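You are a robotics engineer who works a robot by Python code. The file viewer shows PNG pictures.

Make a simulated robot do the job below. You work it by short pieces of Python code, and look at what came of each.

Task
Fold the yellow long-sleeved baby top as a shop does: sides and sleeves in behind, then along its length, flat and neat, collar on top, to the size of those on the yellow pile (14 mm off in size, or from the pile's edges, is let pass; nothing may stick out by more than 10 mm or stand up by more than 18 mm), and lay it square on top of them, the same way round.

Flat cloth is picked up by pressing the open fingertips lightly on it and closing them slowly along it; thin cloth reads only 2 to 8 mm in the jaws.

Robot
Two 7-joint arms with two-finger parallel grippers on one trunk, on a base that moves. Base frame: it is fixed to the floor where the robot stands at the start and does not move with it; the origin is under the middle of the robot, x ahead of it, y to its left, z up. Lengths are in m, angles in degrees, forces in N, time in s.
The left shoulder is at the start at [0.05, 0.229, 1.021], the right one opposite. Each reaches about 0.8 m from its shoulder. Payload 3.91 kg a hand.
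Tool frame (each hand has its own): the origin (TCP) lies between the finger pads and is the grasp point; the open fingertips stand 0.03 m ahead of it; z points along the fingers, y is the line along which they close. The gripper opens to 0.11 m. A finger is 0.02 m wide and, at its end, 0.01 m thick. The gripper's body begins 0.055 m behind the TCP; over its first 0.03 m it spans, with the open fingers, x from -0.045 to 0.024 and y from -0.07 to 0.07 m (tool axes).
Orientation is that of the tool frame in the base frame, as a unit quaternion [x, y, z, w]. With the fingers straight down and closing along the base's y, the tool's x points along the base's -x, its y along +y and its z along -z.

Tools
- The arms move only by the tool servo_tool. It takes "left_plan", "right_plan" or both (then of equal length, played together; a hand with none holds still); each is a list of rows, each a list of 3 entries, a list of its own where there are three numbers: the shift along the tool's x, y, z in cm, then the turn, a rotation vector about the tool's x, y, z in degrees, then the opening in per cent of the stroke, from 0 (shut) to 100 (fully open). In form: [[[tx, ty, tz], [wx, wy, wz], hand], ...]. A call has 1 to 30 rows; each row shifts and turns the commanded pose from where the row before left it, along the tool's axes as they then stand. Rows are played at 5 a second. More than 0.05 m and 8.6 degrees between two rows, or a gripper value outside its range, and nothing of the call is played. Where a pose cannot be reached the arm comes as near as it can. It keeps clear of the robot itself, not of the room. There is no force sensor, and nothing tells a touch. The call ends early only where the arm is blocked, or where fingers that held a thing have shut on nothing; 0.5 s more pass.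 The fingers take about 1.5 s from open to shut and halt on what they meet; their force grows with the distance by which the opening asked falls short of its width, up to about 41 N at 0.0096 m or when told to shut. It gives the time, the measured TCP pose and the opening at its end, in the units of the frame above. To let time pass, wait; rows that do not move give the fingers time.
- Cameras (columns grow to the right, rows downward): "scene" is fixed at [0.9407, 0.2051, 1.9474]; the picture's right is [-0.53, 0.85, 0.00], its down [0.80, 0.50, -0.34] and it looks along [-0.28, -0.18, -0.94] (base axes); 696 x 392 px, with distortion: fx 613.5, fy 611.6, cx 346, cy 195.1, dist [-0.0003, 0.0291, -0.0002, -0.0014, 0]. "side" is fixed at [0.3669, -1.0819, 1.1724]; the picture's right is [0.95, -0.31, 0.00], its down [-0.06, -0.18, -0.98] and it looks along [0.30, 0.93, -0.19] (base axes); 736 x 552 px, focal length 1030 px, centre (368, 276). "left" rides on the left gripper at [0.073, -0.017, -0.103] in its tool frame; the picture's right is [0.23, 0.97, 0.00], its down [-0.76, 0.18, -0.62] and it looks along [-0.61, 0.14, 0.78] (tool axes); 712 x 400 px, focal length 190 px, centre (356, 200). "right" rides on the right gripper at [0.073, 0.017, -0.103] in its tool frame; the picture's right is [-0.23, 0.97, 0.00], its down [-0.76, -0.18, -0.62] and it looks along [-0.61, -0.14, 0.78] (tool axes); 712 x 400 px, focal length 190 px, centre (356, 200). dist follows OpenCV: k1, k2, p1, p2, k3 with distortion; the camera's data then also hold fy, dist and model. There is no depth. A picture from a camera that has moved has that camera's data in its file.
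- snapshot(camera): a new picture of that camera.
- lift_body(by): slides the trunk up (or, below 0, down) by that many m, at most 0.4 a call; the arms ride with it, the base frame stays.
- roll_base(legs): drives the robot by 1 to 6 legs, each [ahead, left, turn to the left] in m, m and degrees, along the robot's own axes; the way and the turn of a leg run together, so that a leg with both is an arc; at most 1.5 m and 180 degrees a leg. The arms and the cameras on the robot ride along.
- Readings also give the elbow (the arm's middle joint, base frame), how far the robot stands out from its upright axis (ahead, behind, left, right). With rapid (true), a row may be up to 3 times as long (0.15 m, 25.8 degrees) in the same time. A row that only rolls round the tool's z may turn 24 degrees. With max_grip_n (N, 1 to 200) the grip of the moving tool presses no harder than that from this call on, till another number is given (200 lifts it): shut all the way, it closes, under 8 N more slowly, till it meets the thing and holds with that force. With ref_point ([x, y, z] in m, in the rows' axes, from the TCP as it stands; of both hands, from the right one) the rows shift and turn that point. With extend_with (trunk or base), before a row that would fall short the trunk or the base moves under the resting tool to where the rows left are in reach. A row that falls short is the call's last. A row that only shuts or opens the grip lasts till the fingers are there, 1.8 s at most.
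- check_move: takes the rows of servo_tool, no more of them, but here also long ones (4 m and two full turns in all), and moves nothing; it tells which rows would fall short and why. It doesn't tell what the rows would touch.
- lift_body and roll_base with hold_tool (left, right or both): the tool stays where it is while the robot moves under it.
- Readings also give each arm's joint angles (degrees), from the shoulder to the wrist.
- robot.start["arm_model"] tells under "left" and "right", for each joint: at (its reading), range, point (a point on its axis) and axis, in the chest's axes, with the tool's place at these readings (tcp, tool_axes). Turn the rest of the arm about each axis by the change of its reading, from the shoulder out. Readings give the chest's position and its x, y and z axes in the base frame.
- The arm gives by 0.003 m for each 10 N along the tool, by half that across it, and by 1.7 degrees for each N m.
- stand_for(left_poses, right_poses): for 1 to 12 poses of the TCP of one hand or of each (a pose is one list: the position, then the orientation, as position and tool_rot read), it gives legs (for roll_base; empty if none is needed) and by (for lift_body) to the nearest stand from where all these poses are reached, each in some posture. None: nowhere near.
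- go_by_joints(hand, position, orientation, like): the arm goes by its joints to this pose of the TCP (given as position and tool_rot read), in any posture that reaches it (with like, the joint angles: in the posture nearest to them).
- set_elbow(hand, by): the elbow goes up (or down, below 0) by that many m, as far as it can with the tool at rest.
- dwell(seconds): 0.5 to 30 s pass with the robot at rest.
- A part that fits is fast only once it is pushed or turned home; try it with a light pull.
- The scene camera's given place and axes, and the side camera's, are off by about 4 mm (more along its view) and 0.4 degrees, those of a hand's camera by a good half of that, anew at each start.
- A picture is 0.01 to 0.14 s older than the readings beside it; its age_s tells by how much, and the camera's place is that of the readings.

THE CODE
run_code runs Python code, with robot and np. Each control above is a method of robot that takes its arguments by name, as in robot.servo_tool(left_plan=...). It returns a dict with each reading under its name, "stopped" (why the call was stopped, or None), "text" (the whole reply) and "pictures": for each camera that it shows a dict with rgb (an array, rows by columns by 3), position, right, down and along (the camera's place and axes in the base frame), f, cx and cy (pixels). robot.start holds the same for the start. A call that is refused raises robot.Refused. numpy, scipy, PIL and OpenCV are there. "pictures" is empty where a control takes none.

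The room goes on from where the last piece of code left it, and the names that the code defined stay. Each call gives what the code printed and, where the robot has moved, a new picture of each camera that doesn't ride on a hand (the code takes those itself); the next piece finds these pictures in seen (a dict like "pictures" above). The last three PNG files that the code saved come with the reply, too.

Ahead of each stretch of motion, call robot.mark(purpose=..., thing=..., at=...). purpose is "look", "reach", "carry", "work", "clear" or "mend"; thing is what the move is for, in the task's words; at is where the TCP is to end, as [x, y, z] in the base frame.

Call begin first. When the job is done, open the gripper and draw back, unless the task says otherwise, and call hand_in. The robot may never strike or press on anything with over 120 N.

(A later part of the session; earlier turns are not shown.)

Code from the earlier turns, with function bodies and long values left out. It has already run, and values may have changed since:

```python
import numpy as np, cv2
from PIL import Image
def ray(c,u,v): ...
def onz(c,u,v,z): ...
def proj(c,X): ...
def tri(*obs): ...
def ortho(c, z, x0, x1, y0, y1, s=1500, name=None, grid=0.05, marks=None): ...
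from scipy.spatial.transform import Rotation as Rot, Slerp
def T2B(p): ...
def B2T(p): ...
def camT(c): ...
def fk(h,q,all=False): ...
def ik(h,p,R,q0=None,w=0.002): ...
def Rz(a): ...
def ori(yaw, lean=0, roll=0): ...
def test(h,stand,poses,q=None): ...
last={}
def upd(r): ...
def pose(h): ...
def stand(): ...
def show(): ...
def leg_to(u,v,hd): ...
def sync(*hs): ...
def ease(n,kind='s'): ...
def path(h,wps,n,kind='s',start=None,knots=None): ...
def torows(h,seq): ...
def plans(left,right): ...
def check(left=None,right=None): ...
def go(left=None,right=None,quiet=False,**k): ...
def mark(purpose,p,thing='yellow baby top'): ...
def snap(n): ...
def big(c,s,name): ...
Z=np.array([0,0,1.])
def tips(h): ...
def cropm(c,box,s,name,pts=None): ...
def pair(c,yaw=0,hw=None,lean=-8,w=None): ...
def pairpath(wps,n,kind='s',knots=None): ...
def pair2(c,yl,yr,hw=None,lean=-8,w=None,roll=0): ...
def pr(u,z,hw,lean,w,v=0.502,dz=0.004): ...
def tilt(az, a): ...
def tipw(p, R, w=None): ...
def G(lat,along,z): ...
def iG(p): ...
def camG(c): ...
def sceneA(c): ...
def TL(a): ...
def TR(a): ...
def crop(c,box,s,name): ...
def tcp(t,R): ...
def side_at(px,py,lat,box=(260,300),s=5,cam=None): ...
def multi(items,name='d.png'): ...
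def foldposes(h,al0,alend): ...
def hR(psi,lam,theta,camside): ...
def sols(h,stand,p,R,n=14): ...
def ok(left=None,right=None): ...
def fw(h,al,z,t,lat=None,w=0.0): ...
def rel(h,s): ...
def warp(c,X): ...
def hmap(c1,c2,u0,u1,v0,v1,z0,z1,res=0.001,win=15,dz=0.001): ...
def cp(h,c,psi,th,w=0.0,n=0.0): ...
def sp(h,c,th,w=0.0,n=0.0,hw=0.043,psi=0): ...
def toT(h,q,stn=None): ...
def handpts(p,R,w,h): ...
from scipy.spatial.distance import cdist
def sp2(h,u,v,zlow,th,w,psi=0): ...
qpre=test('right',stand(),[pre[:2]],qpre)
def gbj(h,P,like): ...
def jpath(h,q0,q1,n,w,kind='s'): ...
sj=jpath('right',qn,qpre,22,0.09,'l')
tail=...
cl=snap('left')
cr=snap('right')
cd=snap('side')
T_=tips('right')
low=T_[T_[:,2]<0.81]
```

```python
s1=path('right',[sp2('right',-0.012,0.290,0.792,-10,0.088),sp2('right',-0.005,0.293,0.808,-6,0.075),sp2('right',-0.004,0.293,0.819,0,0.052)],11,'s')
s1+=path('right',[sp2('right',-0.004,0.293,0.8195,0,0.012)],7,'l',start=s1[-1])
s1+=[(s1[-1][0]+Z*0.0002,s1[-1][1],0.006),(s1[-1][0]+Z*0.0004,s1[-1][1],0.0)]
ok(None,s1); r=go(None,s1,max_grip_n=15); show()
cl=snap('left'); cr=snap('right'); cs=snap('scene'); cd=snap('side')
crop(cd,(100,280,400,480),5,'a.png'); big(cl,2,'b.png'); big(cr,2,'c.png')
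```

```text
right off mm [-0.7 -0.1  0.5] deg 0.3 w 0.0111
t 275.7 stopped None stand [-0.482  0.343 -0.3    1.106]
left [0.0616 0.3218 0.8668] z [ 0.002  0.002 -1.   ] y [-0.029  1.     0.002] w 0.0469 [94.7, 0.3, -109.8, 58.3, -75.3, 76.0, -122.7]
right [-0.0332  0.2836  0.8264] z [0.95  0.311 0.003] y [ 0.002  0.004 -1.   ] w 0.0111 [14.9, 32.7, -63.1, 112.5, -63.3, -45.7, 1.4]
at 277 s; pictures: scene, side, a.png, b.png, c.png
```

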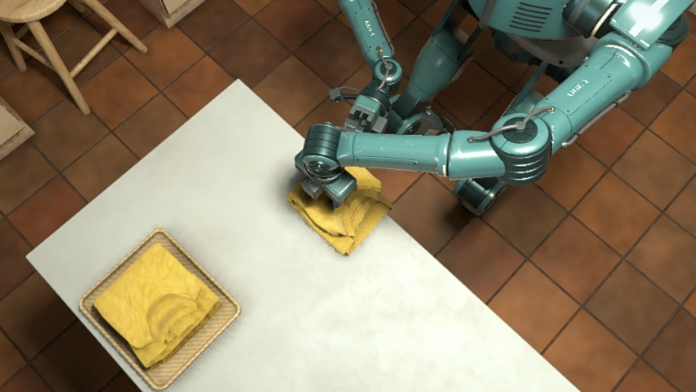

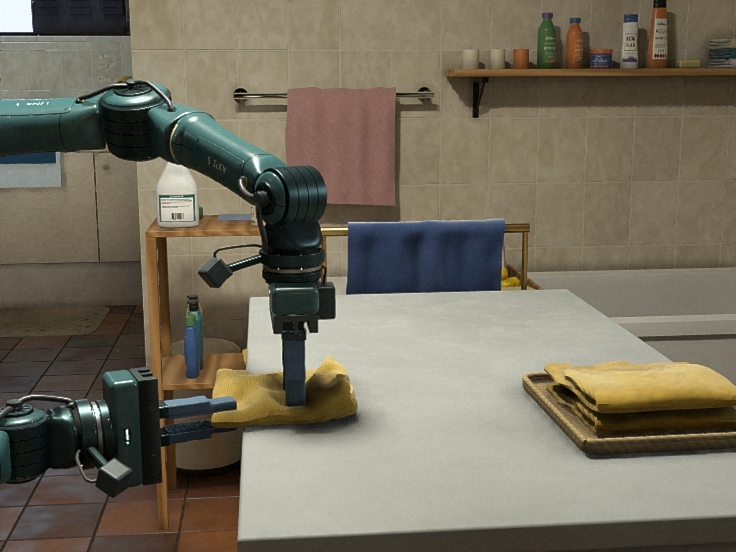

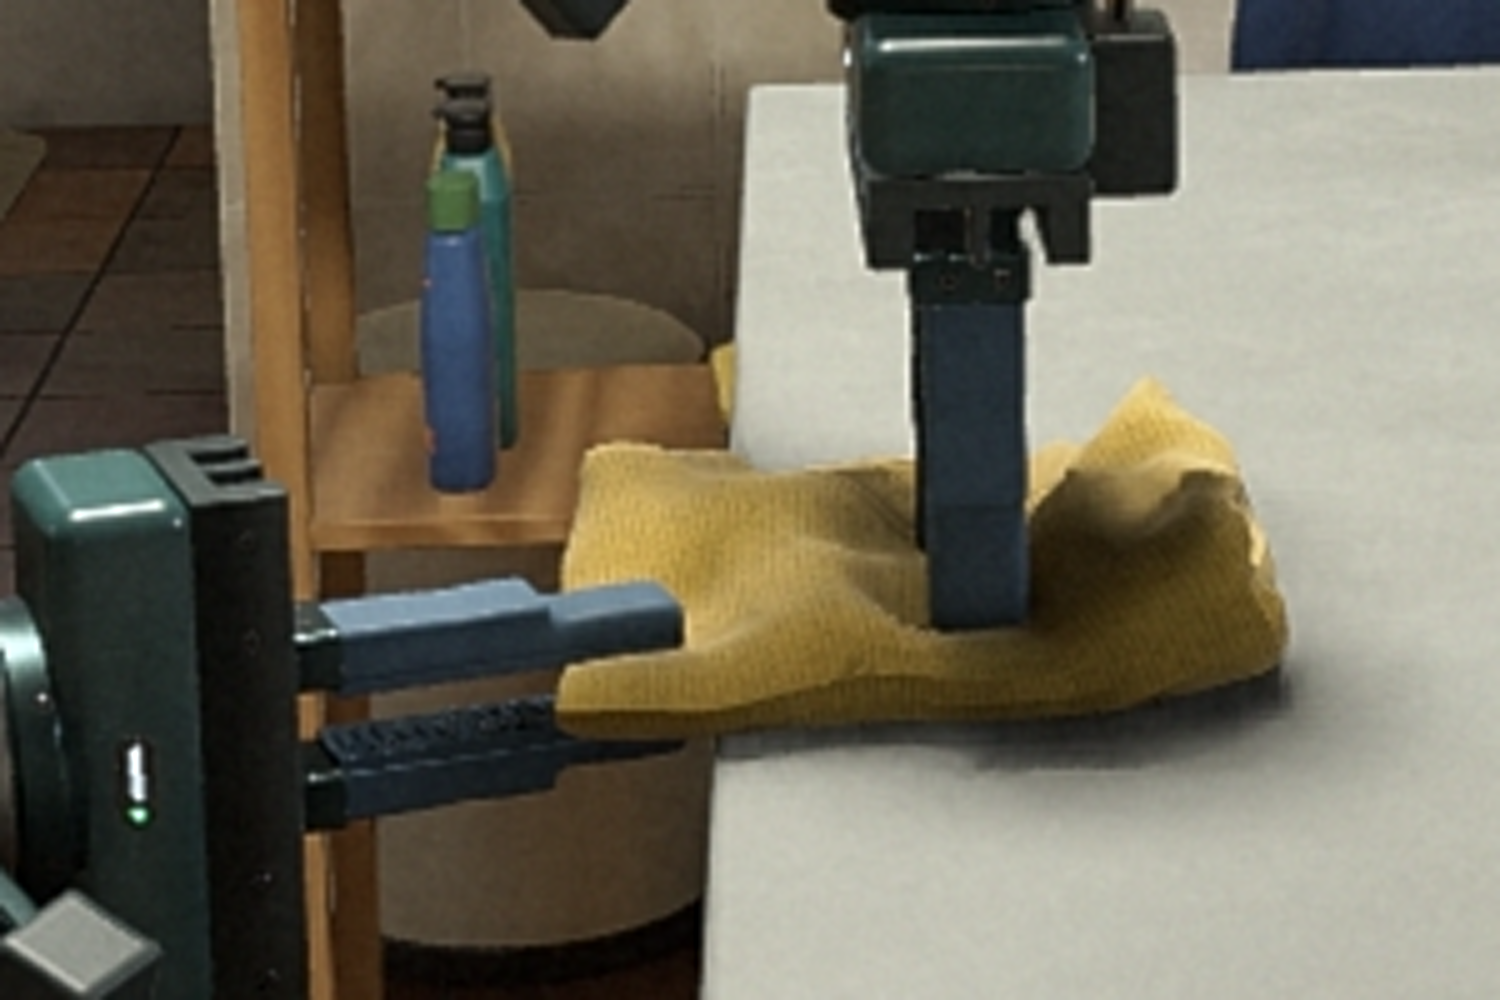

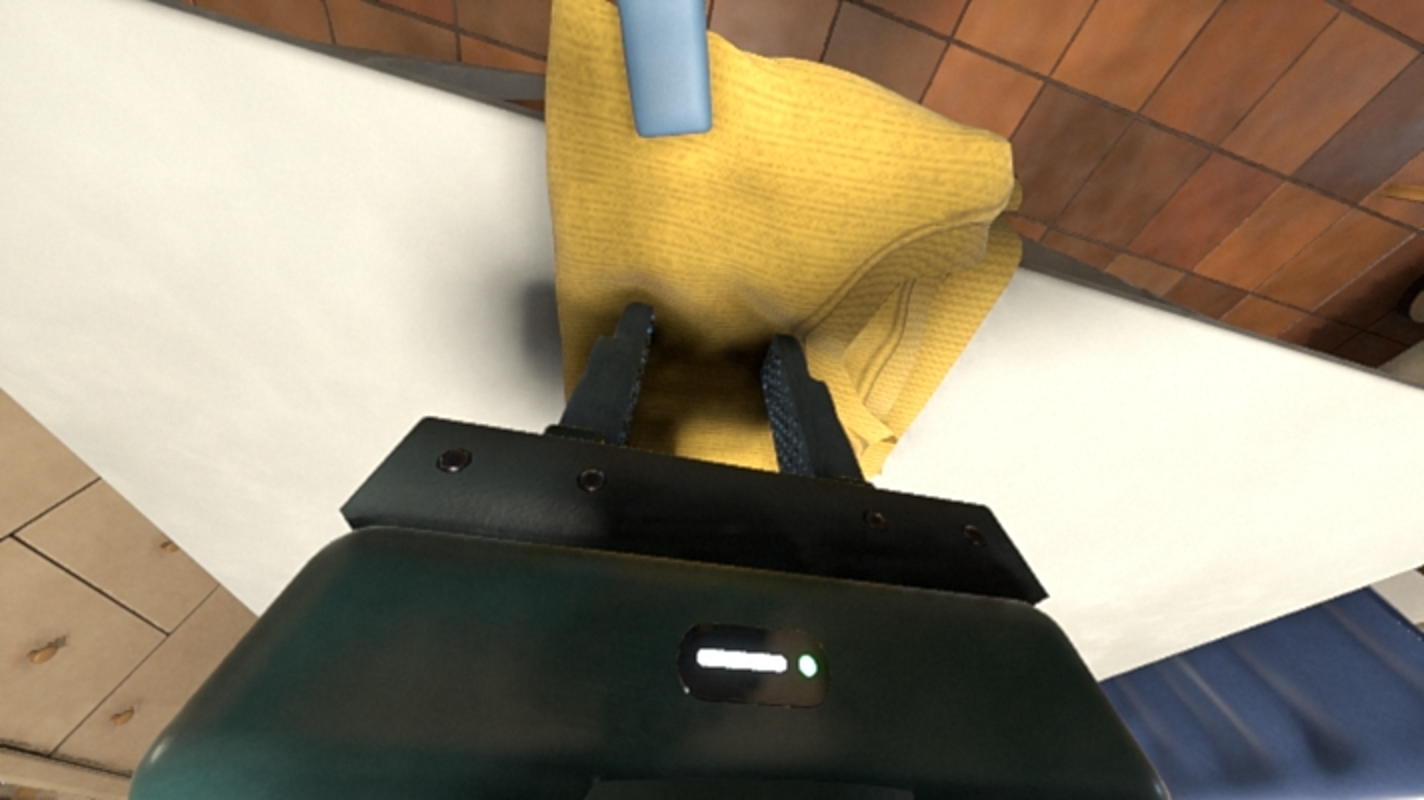

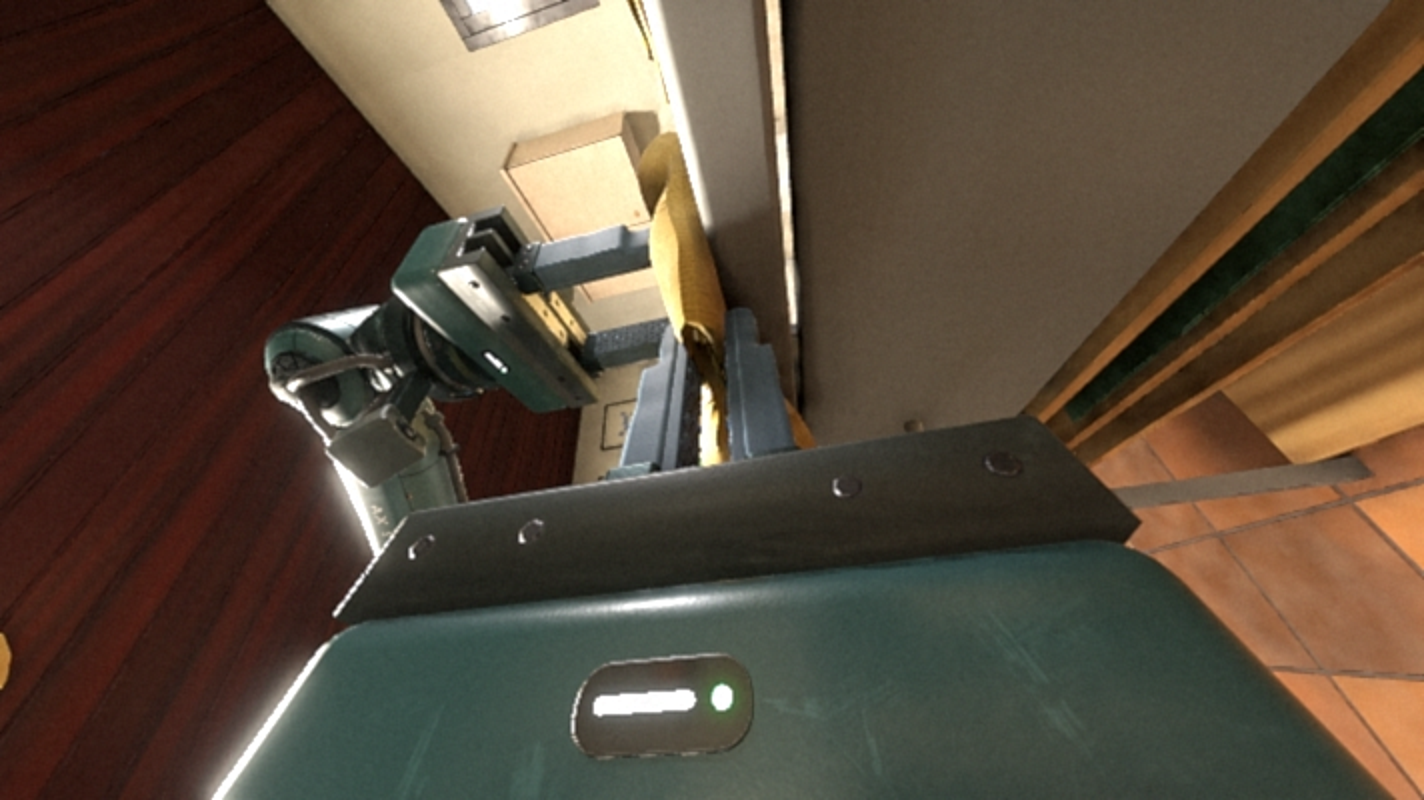

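```python
qL=np.array(last['left_joint angles']); PR=handpts(*pose('right'),0.011,'right')
pR,RR_=pose('right'); PR=np.r_[PR,[pR-RR_[:,2]*d+RR_@np.array([x,y,0]) for d in np.linspace(0.11,0.24,5) for x in(-0.04,0.04) for y in(-0.04,0.04)]]
midL=tipw((-0.05,0.55,0.885),tilt(-30,38)@ori(104,-12),0.09)
sA=path('left',[tipw((0.062,0.324,0.885),ori(3),0.05),tipw((0.04,0.42,0.915),tilt(-30,14)@ori(45,-4),0.07),midL],24,'s',knots=[0.16,0.52,1])
q=test('left',stand(),[s[:2] for s in sA[3::4]],qL); qmL=q
preL=sp2('left',-0.065,0.47,0.772,-15,0.10)
qpL=test('left',stand(),[preL[:2]],np.array([22,45,-82,112,-85,-60,20.]))
for t in np.linspace(0,1,11):
    p,R=toT('left',qmL+(qpL-qmL)*t); P=handpts(p,R,0.10,'left'); print(round(t,1),np.round(p,3),'to right hand %.3f'%cdist(P,PR).min(),'max u below z.88: %.3f'%(P[P[:,2]<0.88][:,0].max() if (P[:,2]<0.88).any() else -9))
check(sA,None)
```

```text
left [0.062 0.323 0.905] [  98.    1. -108.   58.  -73.   79. -122.] err 0.0000 0.0 elb [0.36 0.21 0.04]
left [0.057 0.346 0.931] [ 102.    9. -107.   69.  -73.   75. -105.] err 0.0000 0.0 elb [0.35 0.26 0.06]
left [0.037 0.419 0.944] [ 107.   27. -110.   91.  -77.   66.  -77.] err 0.0000 0.0 elb [0.32 0.35 0.08]
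left [0.005 0.48  0.938] [ 107.   49. -111.  110.  -86.   52.  -54.] err 0.0000 0.0 elb [0.26 0.45 0.06]
left [-0.035  0.532  0.922] [ 103.   68. -112.  125. -101.   40.  -32.] err 0.0000 0.0 elb [0.18 0.51 0.02]
left [-0.066  0.565  0.905] [  97.   81. -114.  132. -115.   31.  -18.] err 0.0000 0.0 elb [0.11 0.53 0.  ]
left [-0.106  0.479  0.813] [ 19.  50. -84. 112. -93. -67.  29.] err 0.0000 0.0 elb [ 0.12  0.45 -0.2 ]
0.0 [-0.066  0.565  0.905] to right hand 0.202 max u below z.88: -0.092
0.1 [-0.069  0.533  0.895] to right hand 0.162 max u below z.88: -0.096
0.2 [-0.072  0.503  0.887] to right hand 0.128 max u below z.88: -0.003
0.3 [-0.076  0.478  0.882] to right hand 0.102 max u below z.88: -0.005
0.4 [-0.079  0.457  0.879] to right hand 0.083 max u below z.88: -0.009
0.5 [-0.082  0.443  0.876] to right hand 0.074 max u below z.88: -0.014
0.6 [-0.083  0.436  0.871] to right hand 0.072 max u below z.88: -0.018
0.7 [-0.084  0.437  0.864] to right hand 0.077 max u below z.88: -0.023
0.8 [-0.087  0.444  0.852] to right hand 0.093 max u below z.88: -0.031
0.9 [-0.093  0.459  0.835] to right hand 0.117 max u below z.88: -0.042
1.0 [-0.105  0.479  0.813] to right hand 0.138 max u below z.88: -0.058
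left_plan 24 max step cm 2.1 deg 7.3
every row is in reach
at 281 s; pictures: scene, side
```

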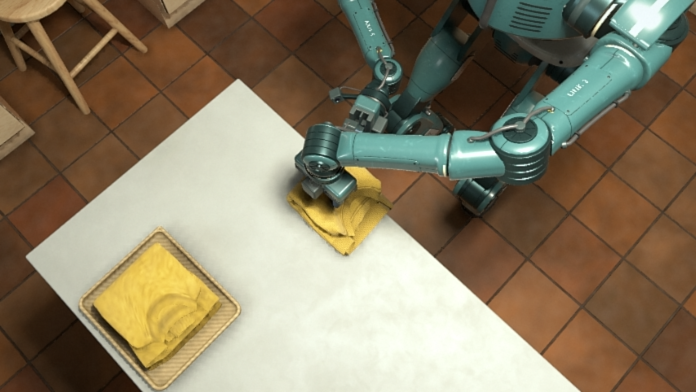

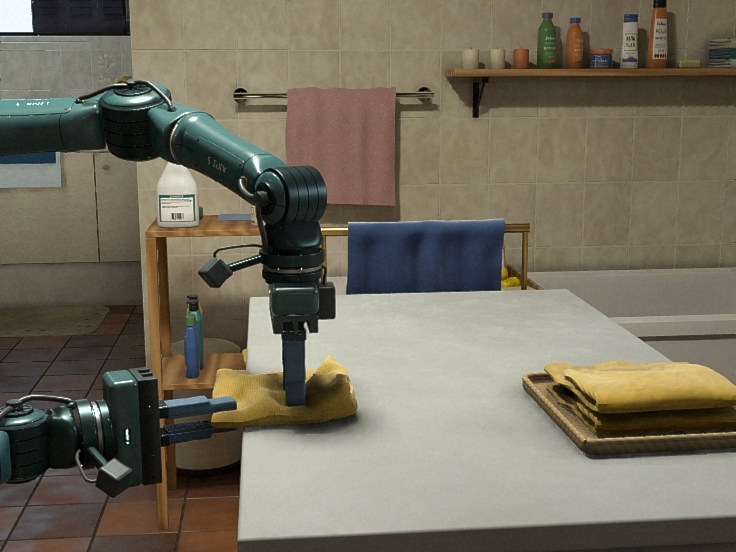

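```python
midL=tipw((-0.065,0.535,0.89),tilt(-30,36)@ori(104,-12),0.055)
sA=path('left',[tipw((0.062,0.324,0.885),ori(3),0.05),tipw((0.035,0.42,0.915),tilt(-30,14)@ori(45,-4),0.055),midL],24,'s',knots=[0.16,0.52,1])
ok(sA,None)
mark('reach',sp2('left',-0.002,0.38,0.822,0,0.012)[0],'folded yellow baby top')
r=go(sA,None); show()
qmL=np.array(last['left_joint angles'])
preL=sp2('left',-0.068,0.44,0.770,-18,0.10)
qpL=test('left',stand(),[preL[:2]],np.array([22,45,-82,112,-85,-60,20.]))
sj=jpath('left',qmL,qpL,24,0.1,'l'); sj=[(p,R,float(np.interp(i,[0,12,23],[0.055,0.06,0.10]))) for i,(p,R,w) in enumerate(sj)]
def dbox(P,lo,hi): return np.linalg.norm(np.maximum(0,np.maximum(np.array(lo)-P,P-np.array(hi))),axis=1).min()
for s in sj[1::2]:
    P=handpts(*s,'left'); print(np.round(s[0],3),'right %.3f pkg %.3f table %.3f'%(cdist(P,PR).min(),dbox(P,(-0.03,0.26,0.785),(0.13,0.435,0.865)),dbox(P,(-0.005,0,0.70),(0.54,0.91,0.825))))
tailL=[sp2('left',-0.002,0.385,0.822,0,0.012),sp2('left',-0.002,0.50,0.822,0,0.012),sp2('left',0.0,0.50,0.88,20,0.012),sp2('left',0.04,0.50,0.96,40,0.012),sp2('left',0.10,0.5,1.0,55,0.012),sp2('left',0.10,0.5,1.05,70,0.012)]
check(sj+tailL,None); check(sj,None)
```

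```text
left off mm [-1.1 -0.2 -0.1] deg 0.3 w 0.0531
t 288.0 stopped None stand [-0.482  0.343 -0.3    1.106]
left [-0.0818  0.549   0.9111] z [ 0.522 -0.48  -0.705] y [-0.853 -0.309 -0.421] w 0.0531 [102.1, 80.7, -117.4, 136.2, -117.1, 34.9, -12.4]
right [-0.0331  0.2835  0.8263] z [0.95  0.311 0.003] y [ 0.002  0.004 -1.   ] w 0.0111 [14.9, 32.8, -63.1, 112.5, -63.3, -45.7, 1.4]
left [-0.111  0.449  0.809] [ 19.  44. -85. 109. -96. -69.  27.] err 0.0000 0.0 elb [ 0.13  0.43 -0.23]
[-0.081  0.522  0.901] right 0.163 pkg 0.080 table 0.068
[-0.083  0.495  0.894] right 0.133 pkg 0.053 table 0.059
[-0.086  0.47   0.888] right 0.107 pkg 0.032 table 0.053
[-0.088  0.448  0.884] right 0.087 pkg 0.015 table 0.050
[-0.09   0.43   0.881] right 0.069 pkg 0.011 table 0.049
[-0.091  0.417  0.878] right 0.059 pkg 0.009 table 0.048
[-0.091  0.409  0.875] right 0.055 pkg 0.008 table 0.046
[-0.091  0.406  0.869] right 0.052 pkg 0.007 table 0.039
[-0.092  0.409  0.86 ] right 0.058 pkg 0.007 table 0.033
[-0.094  0.418  0.847] right 0.072 pkg 0.010 table 0.035
[-0.1    0.431  0.83 ] right 0.091 pkg 0.017 table 0.042
[-0.111  0.449  0.809] right 0.111 pkg 0.040 table 0.056
left_plan 30 max step cm 11.5 deg 20.0
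every row is in reach
left_plan 24 max step cm 1.6 deg 6.3
every row is in reach
at 288 s; pictures: scene, side
```

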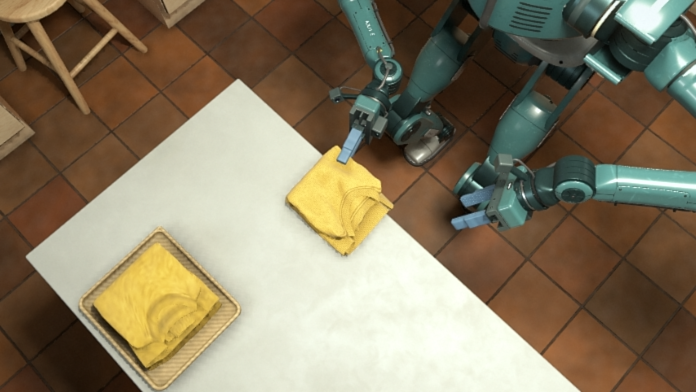

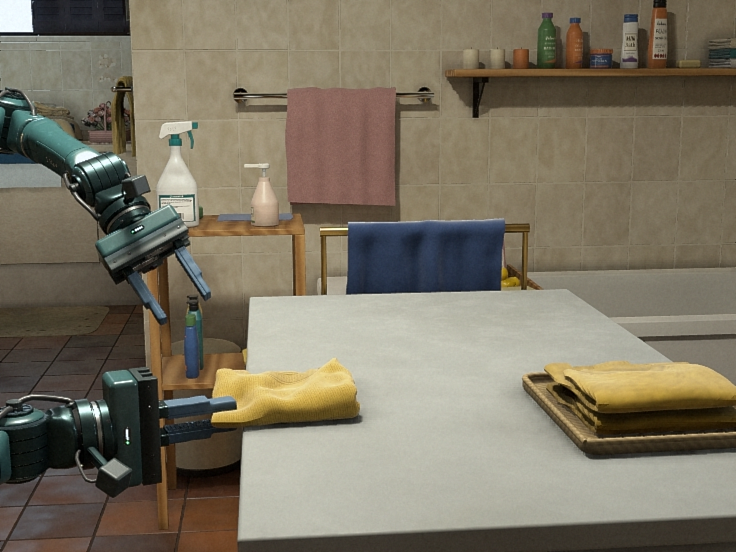

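```python
sj=[(p+np.array([-0.015,0.004,0])*np.interp(i,[-1,6,19,23],[0,1,1,0]),R,w) for i,(p,R,w) in enumerate(sj)]
print(min(dbox(handpts(*s,'left'),(-0.03,0.26,0.785),(0.13,0.435,0.865)) for s in sj), min(cdist(handpts(*s,'left'),PR).min() for s in sj))
ok(sj+tailL,None)
r=go(sj,None); show()
cl=snap('left'); cr=snap('right'); cs=snap('scene'); cd=snap('side')
big(cl,2,'b.png')
ortho(sceneA(cs),0.845,-0.08,0.16,0.22,0.48,4000,'a.png',grid=0.02)
T_=tips('left'); cropm(cd,(140,340,300,480),8,'c.png',np.r_[T_,[[0,v,0.8176] for v in(0.35,0.4,0.45)]])
```

```text
0.021726761370533226 0.05979834008196494
left off mm [-1.8  0.6  0.1] deg 0.3 w 0.1002
t 293.1 stopped None stand [-0.482  0.343 -0.3    1.106]
left [-0.1124  0.4498  0.8088] z [ 0.904 -0.313  0.293] y [-0.308  0.002  0.952] w 0.1002 [15.8, 43.9, -81.9, 109.0, -97.4, -67.2, 27.1]
right [-0.0331  0.2835  0.8264] z [0.95  0.311 0.003] y [ 0.002  0.004 -1.   ] w 0.0111 [14.8, 32.7, -63.1, 112.4, -63.4, -45.7, 1.4]
at 293 s; pictures: scene, side, b.png, a.png, c.png
```

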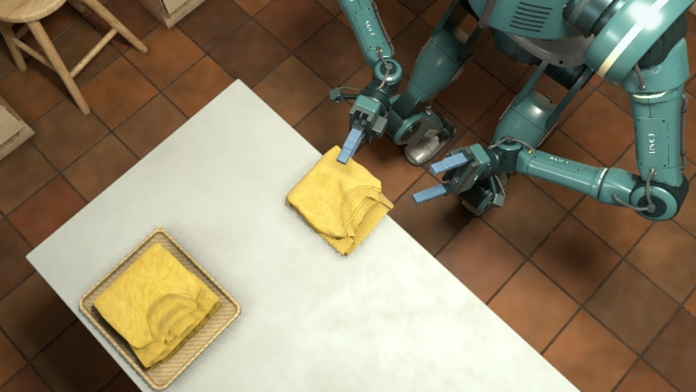

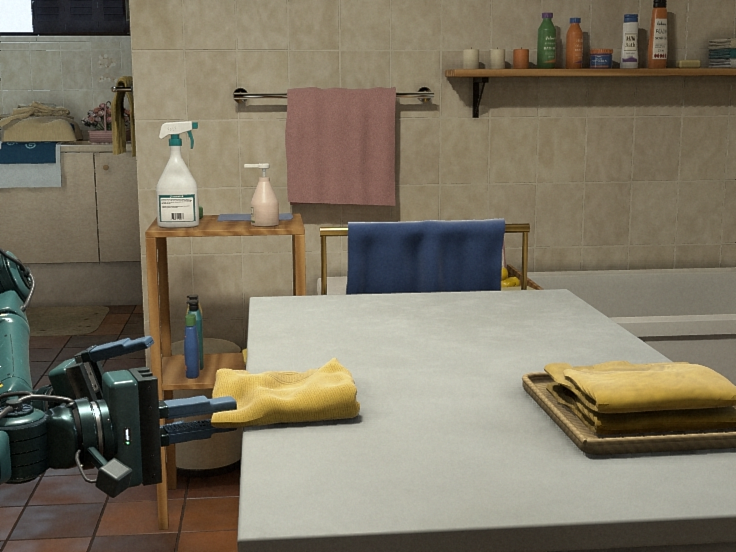

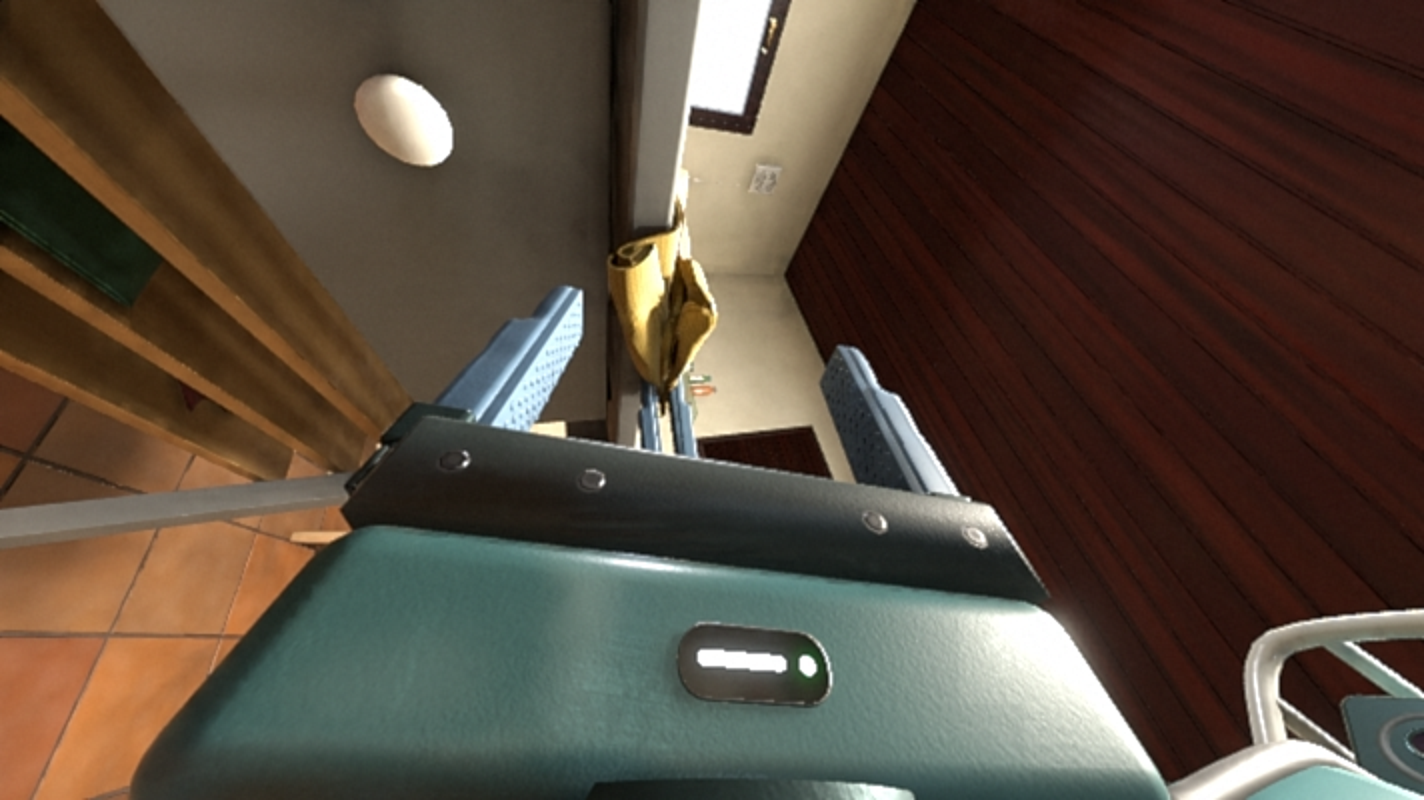

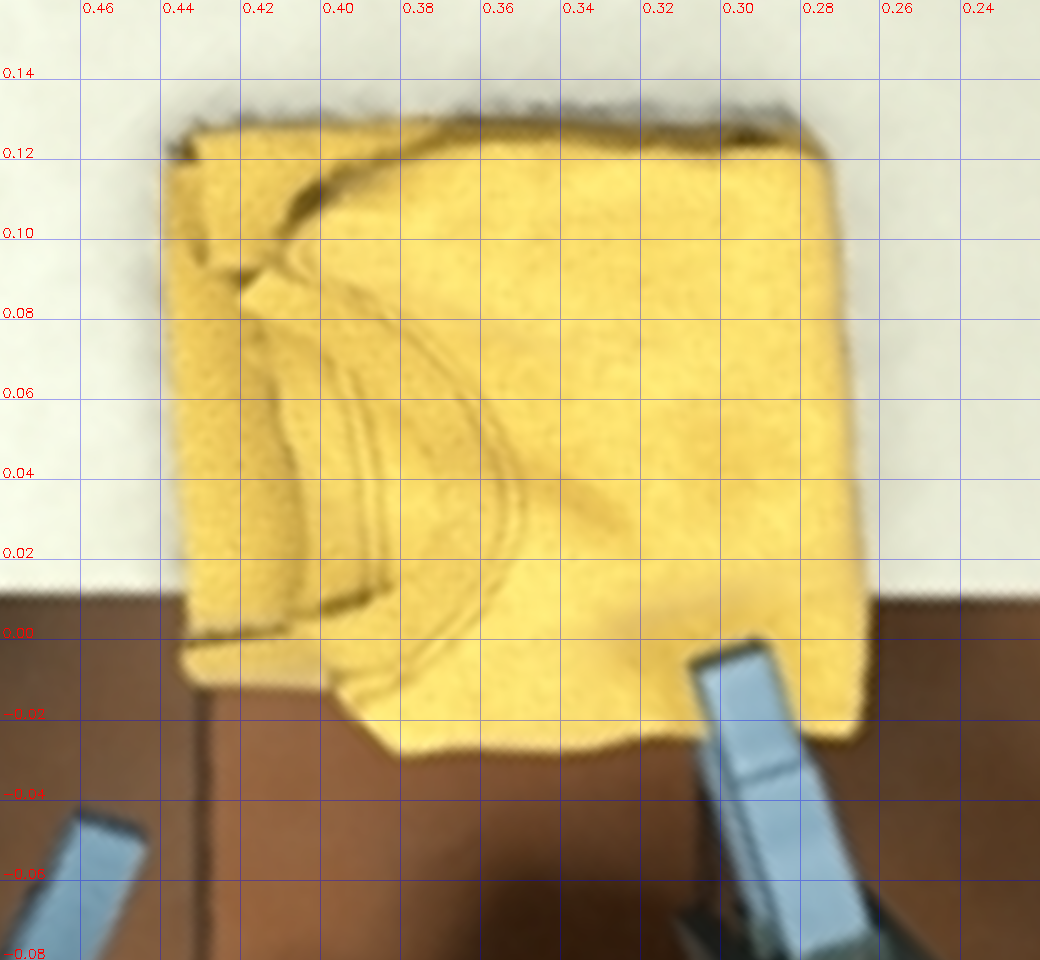

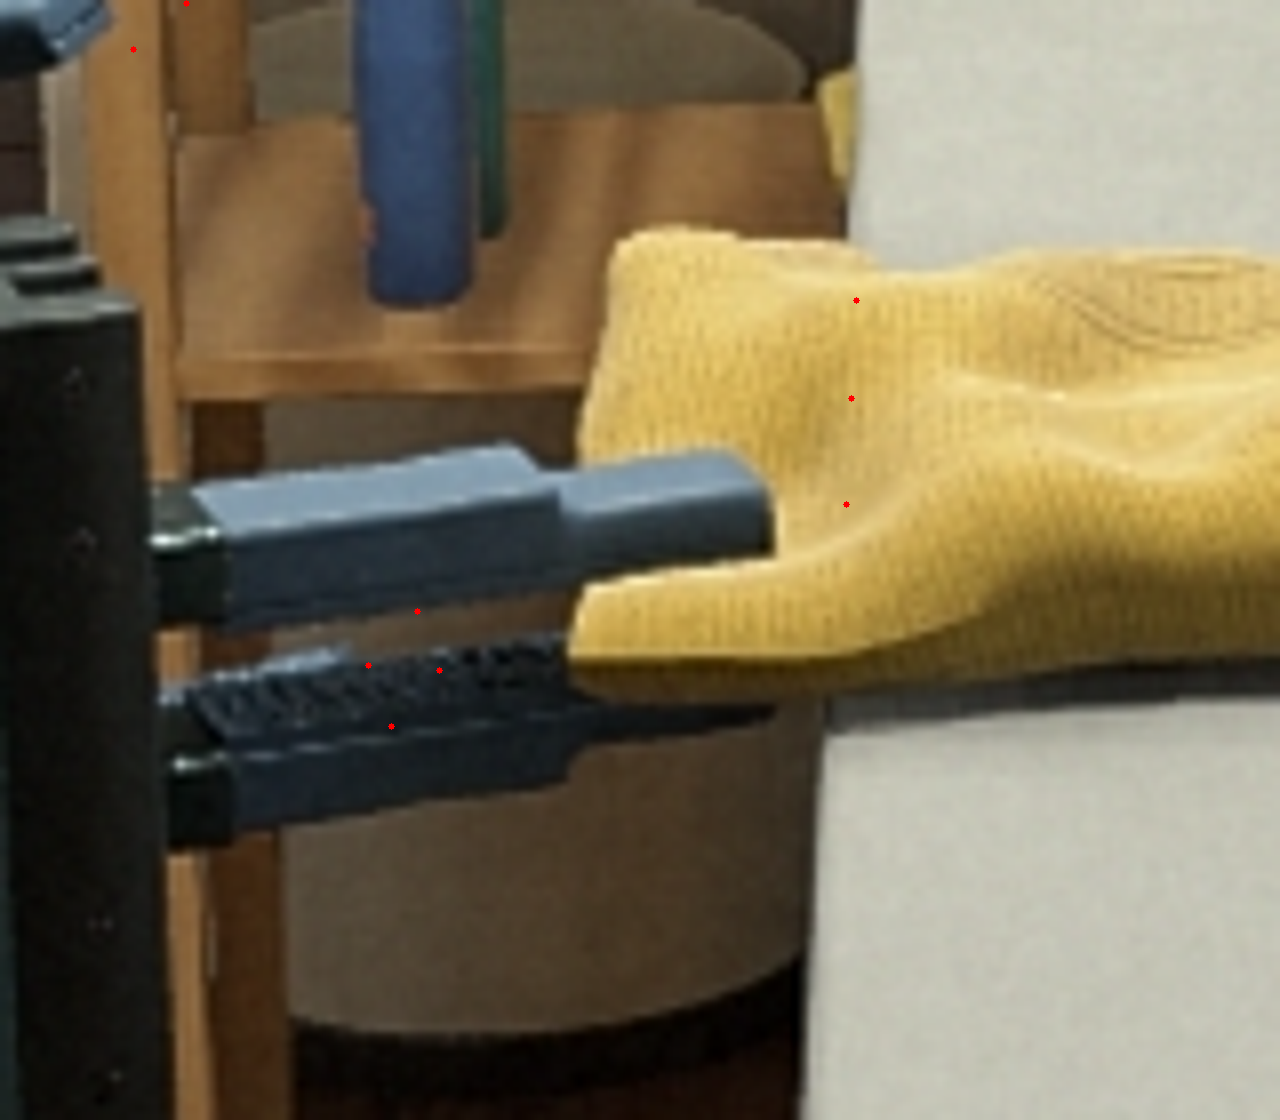

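```python
low=T_[T_[:,2]<0.80]; sa=sceneA(cs); print('model tip in plane .845',np.round([np.ravel(onz(sa,*px,0.845)) for px in proj(sa,low)],3))
s0=path('left',[sp2('left',-0.025,0.392,0.768,-20,0.10),sp2('left',-0.002,0.378,0.778,-20,0.10),sp2('left',0.000,0.377,0.805,-15,0.085),sp2('left',0.002,0.377,0.8225,0,0.055)],18,'s')
P=handpts(*s0[-1],'left'); print(cdist(P,PR).min())
ok(s0,None); r=go(s0,None); show()
cl=snap('left'); cr=snap('right'); cs=snap('scene'); cd=snap('side')
big(cl,2,'b.png')
ortho(sceneA(cs),0.845,-0.08,0.16,0.22,0.48,4000,'a.png',grid=0.02)
```

```text
model tip in plane .845 [[-0.048  0.444  0.845]
 [-0.043  0.461  0.845]
 [-0.042  0.445  0.845]
 [-0.037  0.462  0.845]]
0.028965092889638874
left off mm [-1.5  0.7  0.6] deg 0.1 w 0.0547
t 297.0 stopped None stand [-0.482  0.343 -0.3    1.106]
left [-0.028   0.3869  0.8506] z [ 0.951 -0.308 -0.002] y [ 0.002 -0.     1.   ] w 0.0547 [24.6, 34.1, -71.6, 115.5, -55.9, -54.3, -0.5]
right [-0.0331  0.2836  0.8264] z [0.95  0.311 0.003] y [ 0.002  0.004 -1.   ] w 0.0111 [14.9, 32.8, -63.1, 112.5, -63.3, -45.7, 1.3]
at 297 s; pictures: scene, side, b.png, a.png
```

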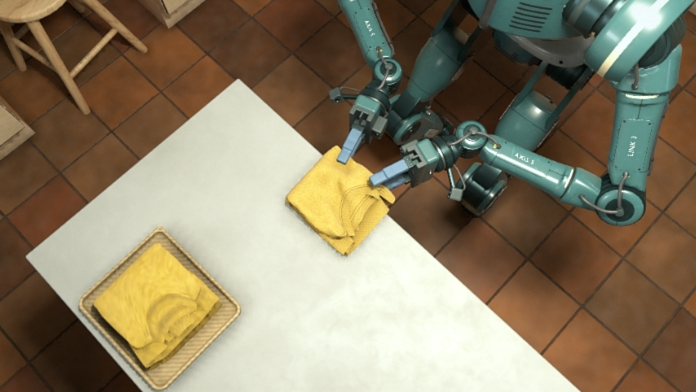

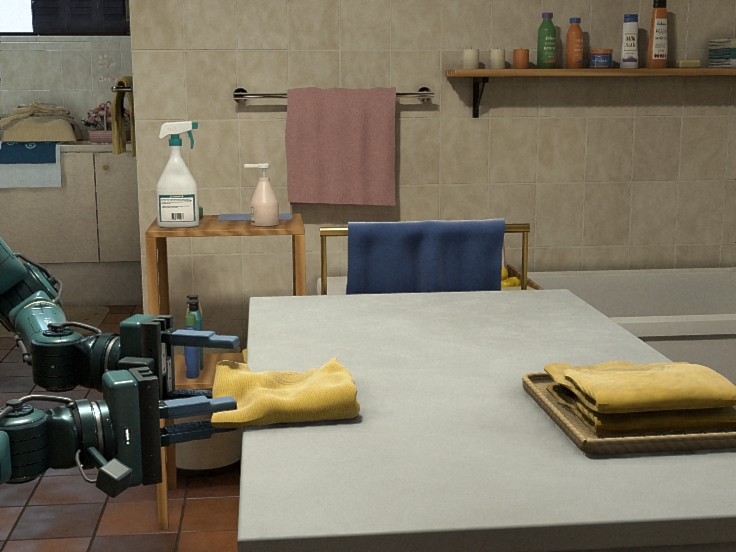

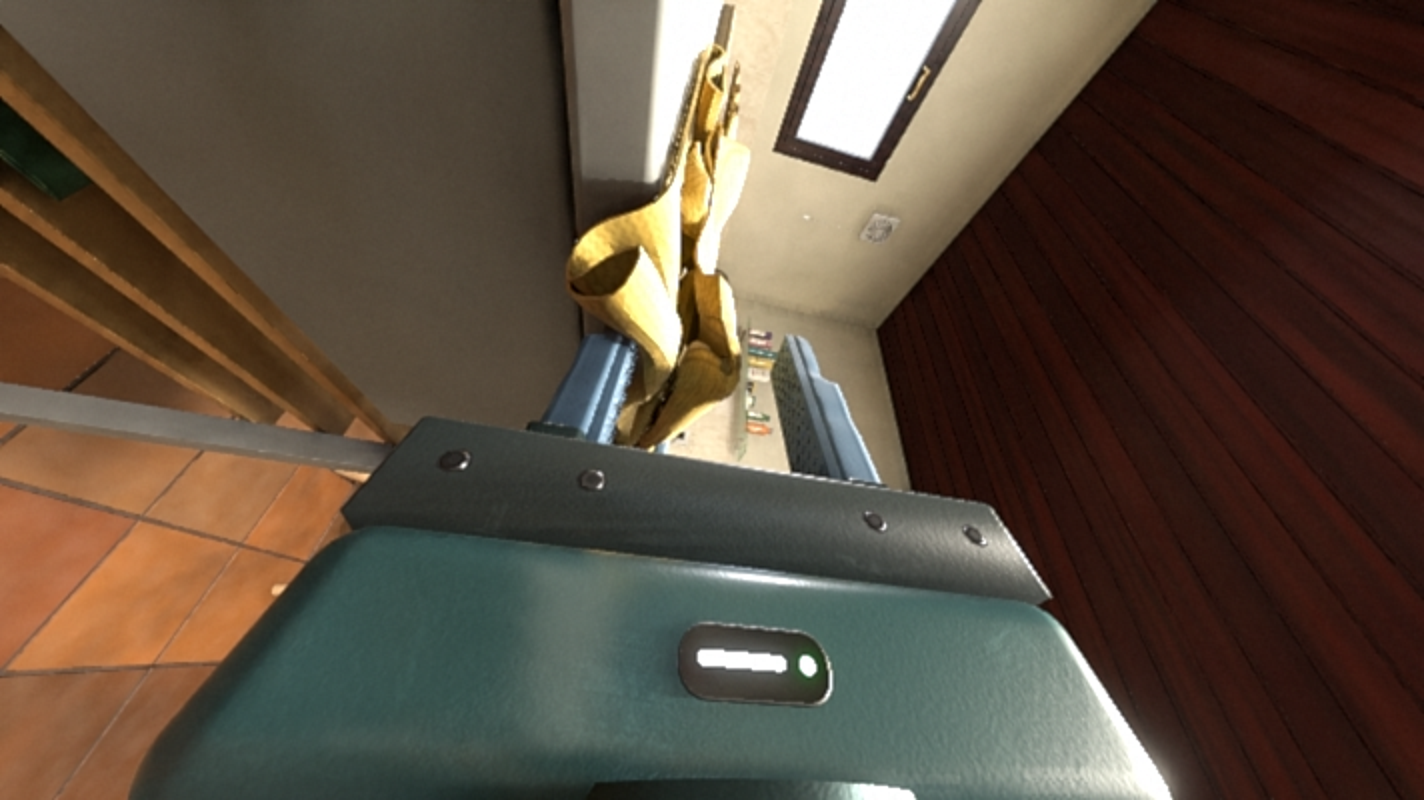

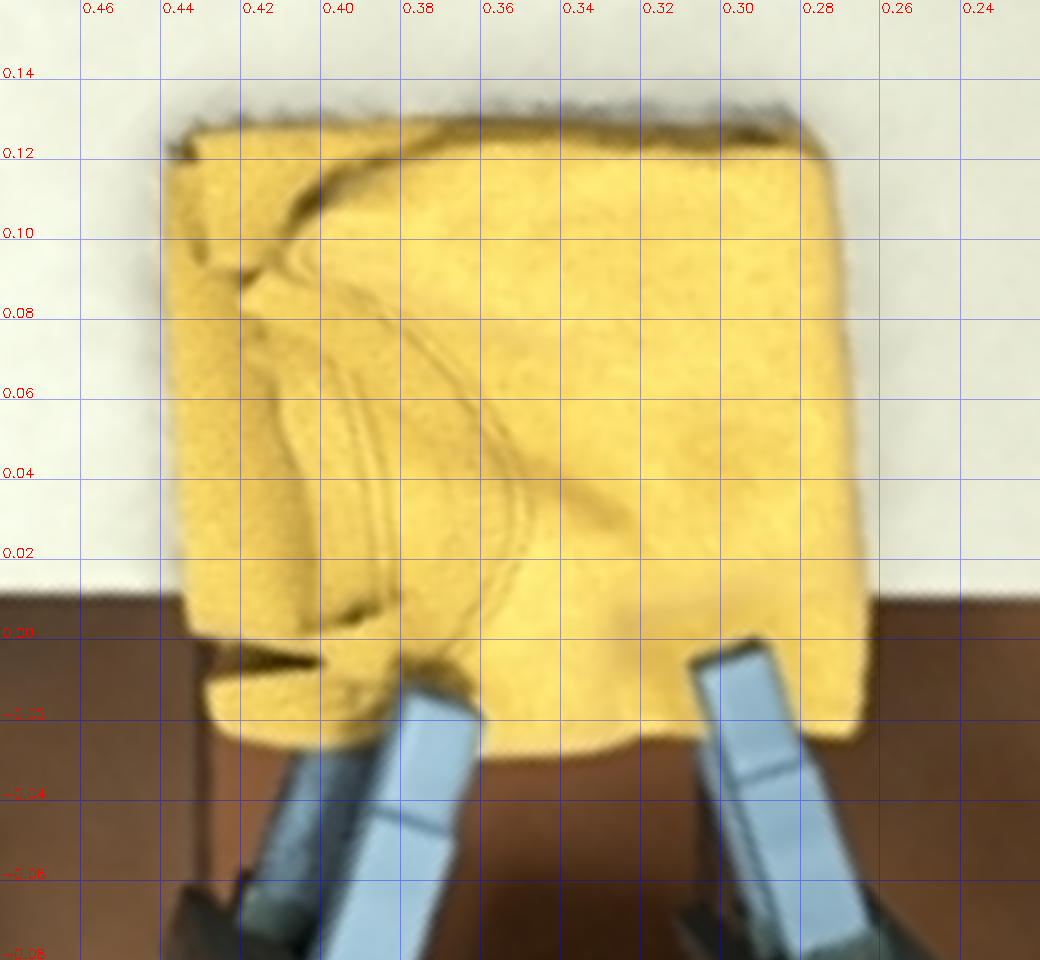

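```python
TOES={'left':18,'right':18}
def sp2(h,u,v,zlow,th,w,psi=0,toe=None):
    sg=1 if h=='left' else -1; toe=TOES[h] if toe is None else toe
    R=hR(psi,-sg*toe,th,sg); l=Rz(psi)@np.array([0,1.,0]); nn=Rot.from_rotvec(l*np.radians(th)).as_matrix()@Z
    return (np.array([u,v,zlow])+nn*w/2-0.03*R[:,2],R,w)
s0=path('left',[sp2('left',-0.001,0.378,0.795,-4,0.080,toe=21),sp2('left',-0.002,0.384,0.784,-8,0.092,toe=40)],7,'s')
s0+=path('left',[sp2('left',-0.001,0.384,0.806,-6,0.075,toe=42),sp2('left',-0.0005,0.383,0.8235,0,0.052,toe=42)],7,'s',start=s0[-1])
TOES['left']=42
print(min(dbox(handpts(*s,'left'),(0.009,0,0.80),(0.54,0.91,0.824)) for s in s0), min(np.linalg.norm(handpts(*s,'left')-[0.004,0.466,0.724],axis=1).min() for s in s0))
ok(s0,None); r=go(s0,None); show()
cl=snap('left'); cr=snap('right'); cs=snap('scene'); cd=snap('side')
big(cl,2,'b.png')
ortho(sceneA(cs),0.845,-0.08,0.16,0.22,0.48,4000,'a.png',grid=0.02)
```

```text
0.0021390935015224762 0.057860419449231766
left off mm [-1.7 -0.2  1.4] deg 0.3 w 0.0518
t 300.4 stopped None stand [-0.482  0.343 -0.3    1.106]
left [-0.0245  0.4029  0.8509] z [ 0.74  -0.672 -0.001] y [0.004 0.002 1.   ] w 0.0518 [33.1, 48.1, -74.3, 113.3, -70.0, -25.1, 27.6]
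right [-0.0332  0.2835  0.8264] z [0.95  0.311 0.003] y [ 0.002  0.004 -1.   ] w 0.0111 [14.9, 32.8, -63.1, 112.5, -63.3, -45.7, 1.3]
at 301 s; pictures: scene, side, b.png, a.png
```

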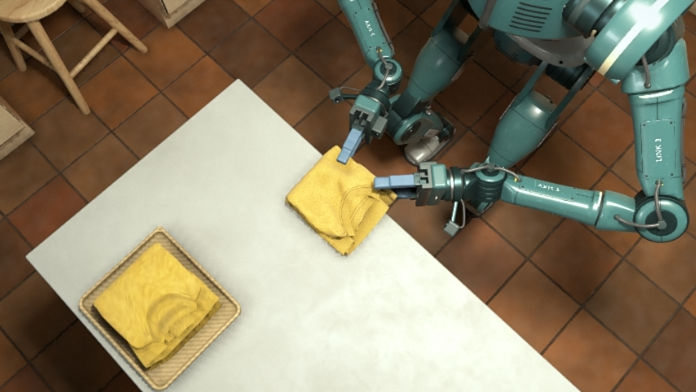

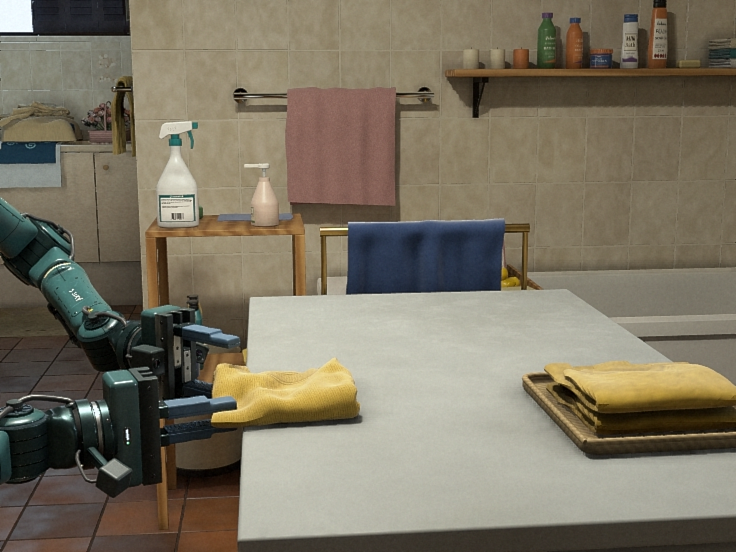

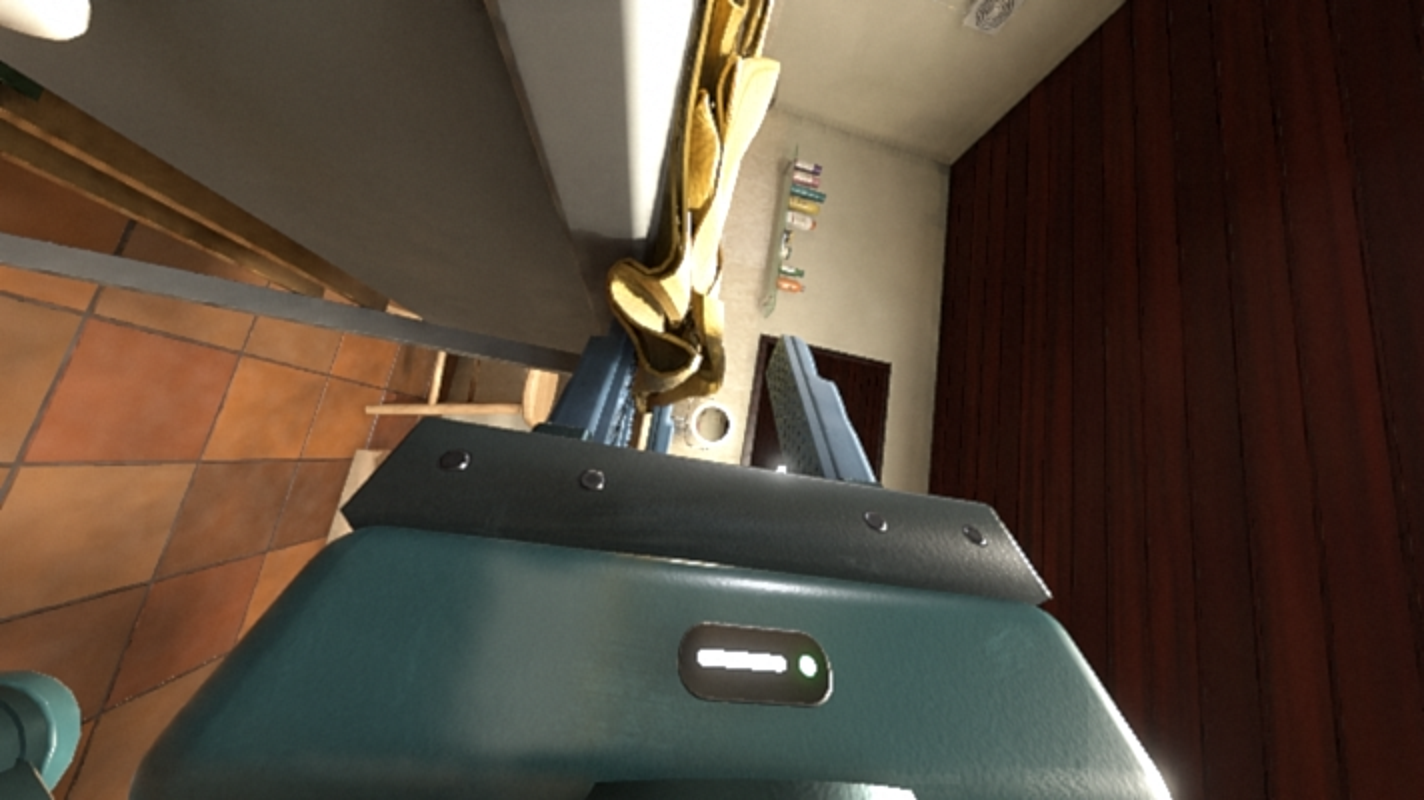

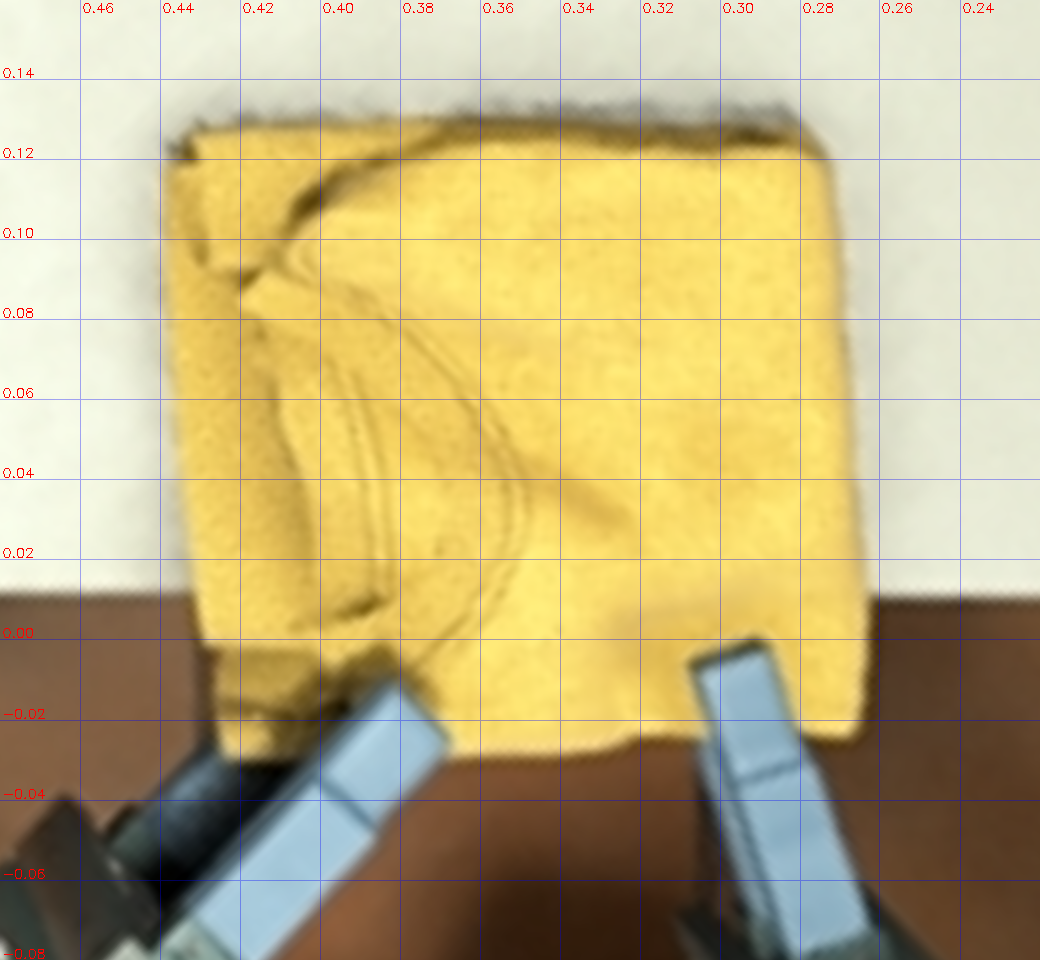

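```python
im=np.array(cl['rgb'])[0:260,270:430]; im=cv2.resize(im,None,fx=6,fy=6,interpolation=cv2.INTER_CUBIC)
Image.fromarray(np.rot90(im,1).copy()).save('a.png')
print(np.round(cl['position'],3),np.round(cl['right'],2),np.round(cl['down'],2),np.round(cl['along'],2))
# picture of the plane v=0.425 (the hem's end)
def vplane(c,v,u0,u1,z0,z1,s,name):
    Zs,Us=np.meshgrid(np.arange(z1,z0,-1/s),np.arange(u0,u1,1/s),indexing='ij'); X=np.dstack([Us,np.full_like(Us,v),Zs])
    uv=proj(c,X.reshape(-1,3)).astype(np.float32).reshape(X.shape[:2]+(2,)); im=cv2.remap(np.array(c['rgb']),uv[...,0],uv[...,1],cv2.INTER_CUBIC)
    for u in np.arange(np.ceil(u0*100)/100,u1,0.01): x=int((u-u0)*s); cv2.line(im,(x,0),(x,im.shape[0]),(0,0,255),1); cv2.putText(im,'%.2f'%u,(x+2,14),0,0.45,(255,0,0),1)
    for z in np.arange(np.ceil(z0*100)/100,z1,0.01): y=int((z1-z)*s); cv2.line(im,(0,y),(im.shape[1],y),(0,0,255),1); cv2.putText(im,'%.2f'%z,(2,y-2),0,0.45,(255,0,0),1)
    Image.fromarray(im).save(name)
vplane(cl,0.426,-0.05,0.14,0.80,0.89,8000,'b.png')
```

```text
[-0.053  0.527  0.834] [0.16 0.17 0.97] [-0.97 -0.15  0.18] [ 0.17 -0.97  0.14]
at 301 s; pictures: a.png, b.png
```

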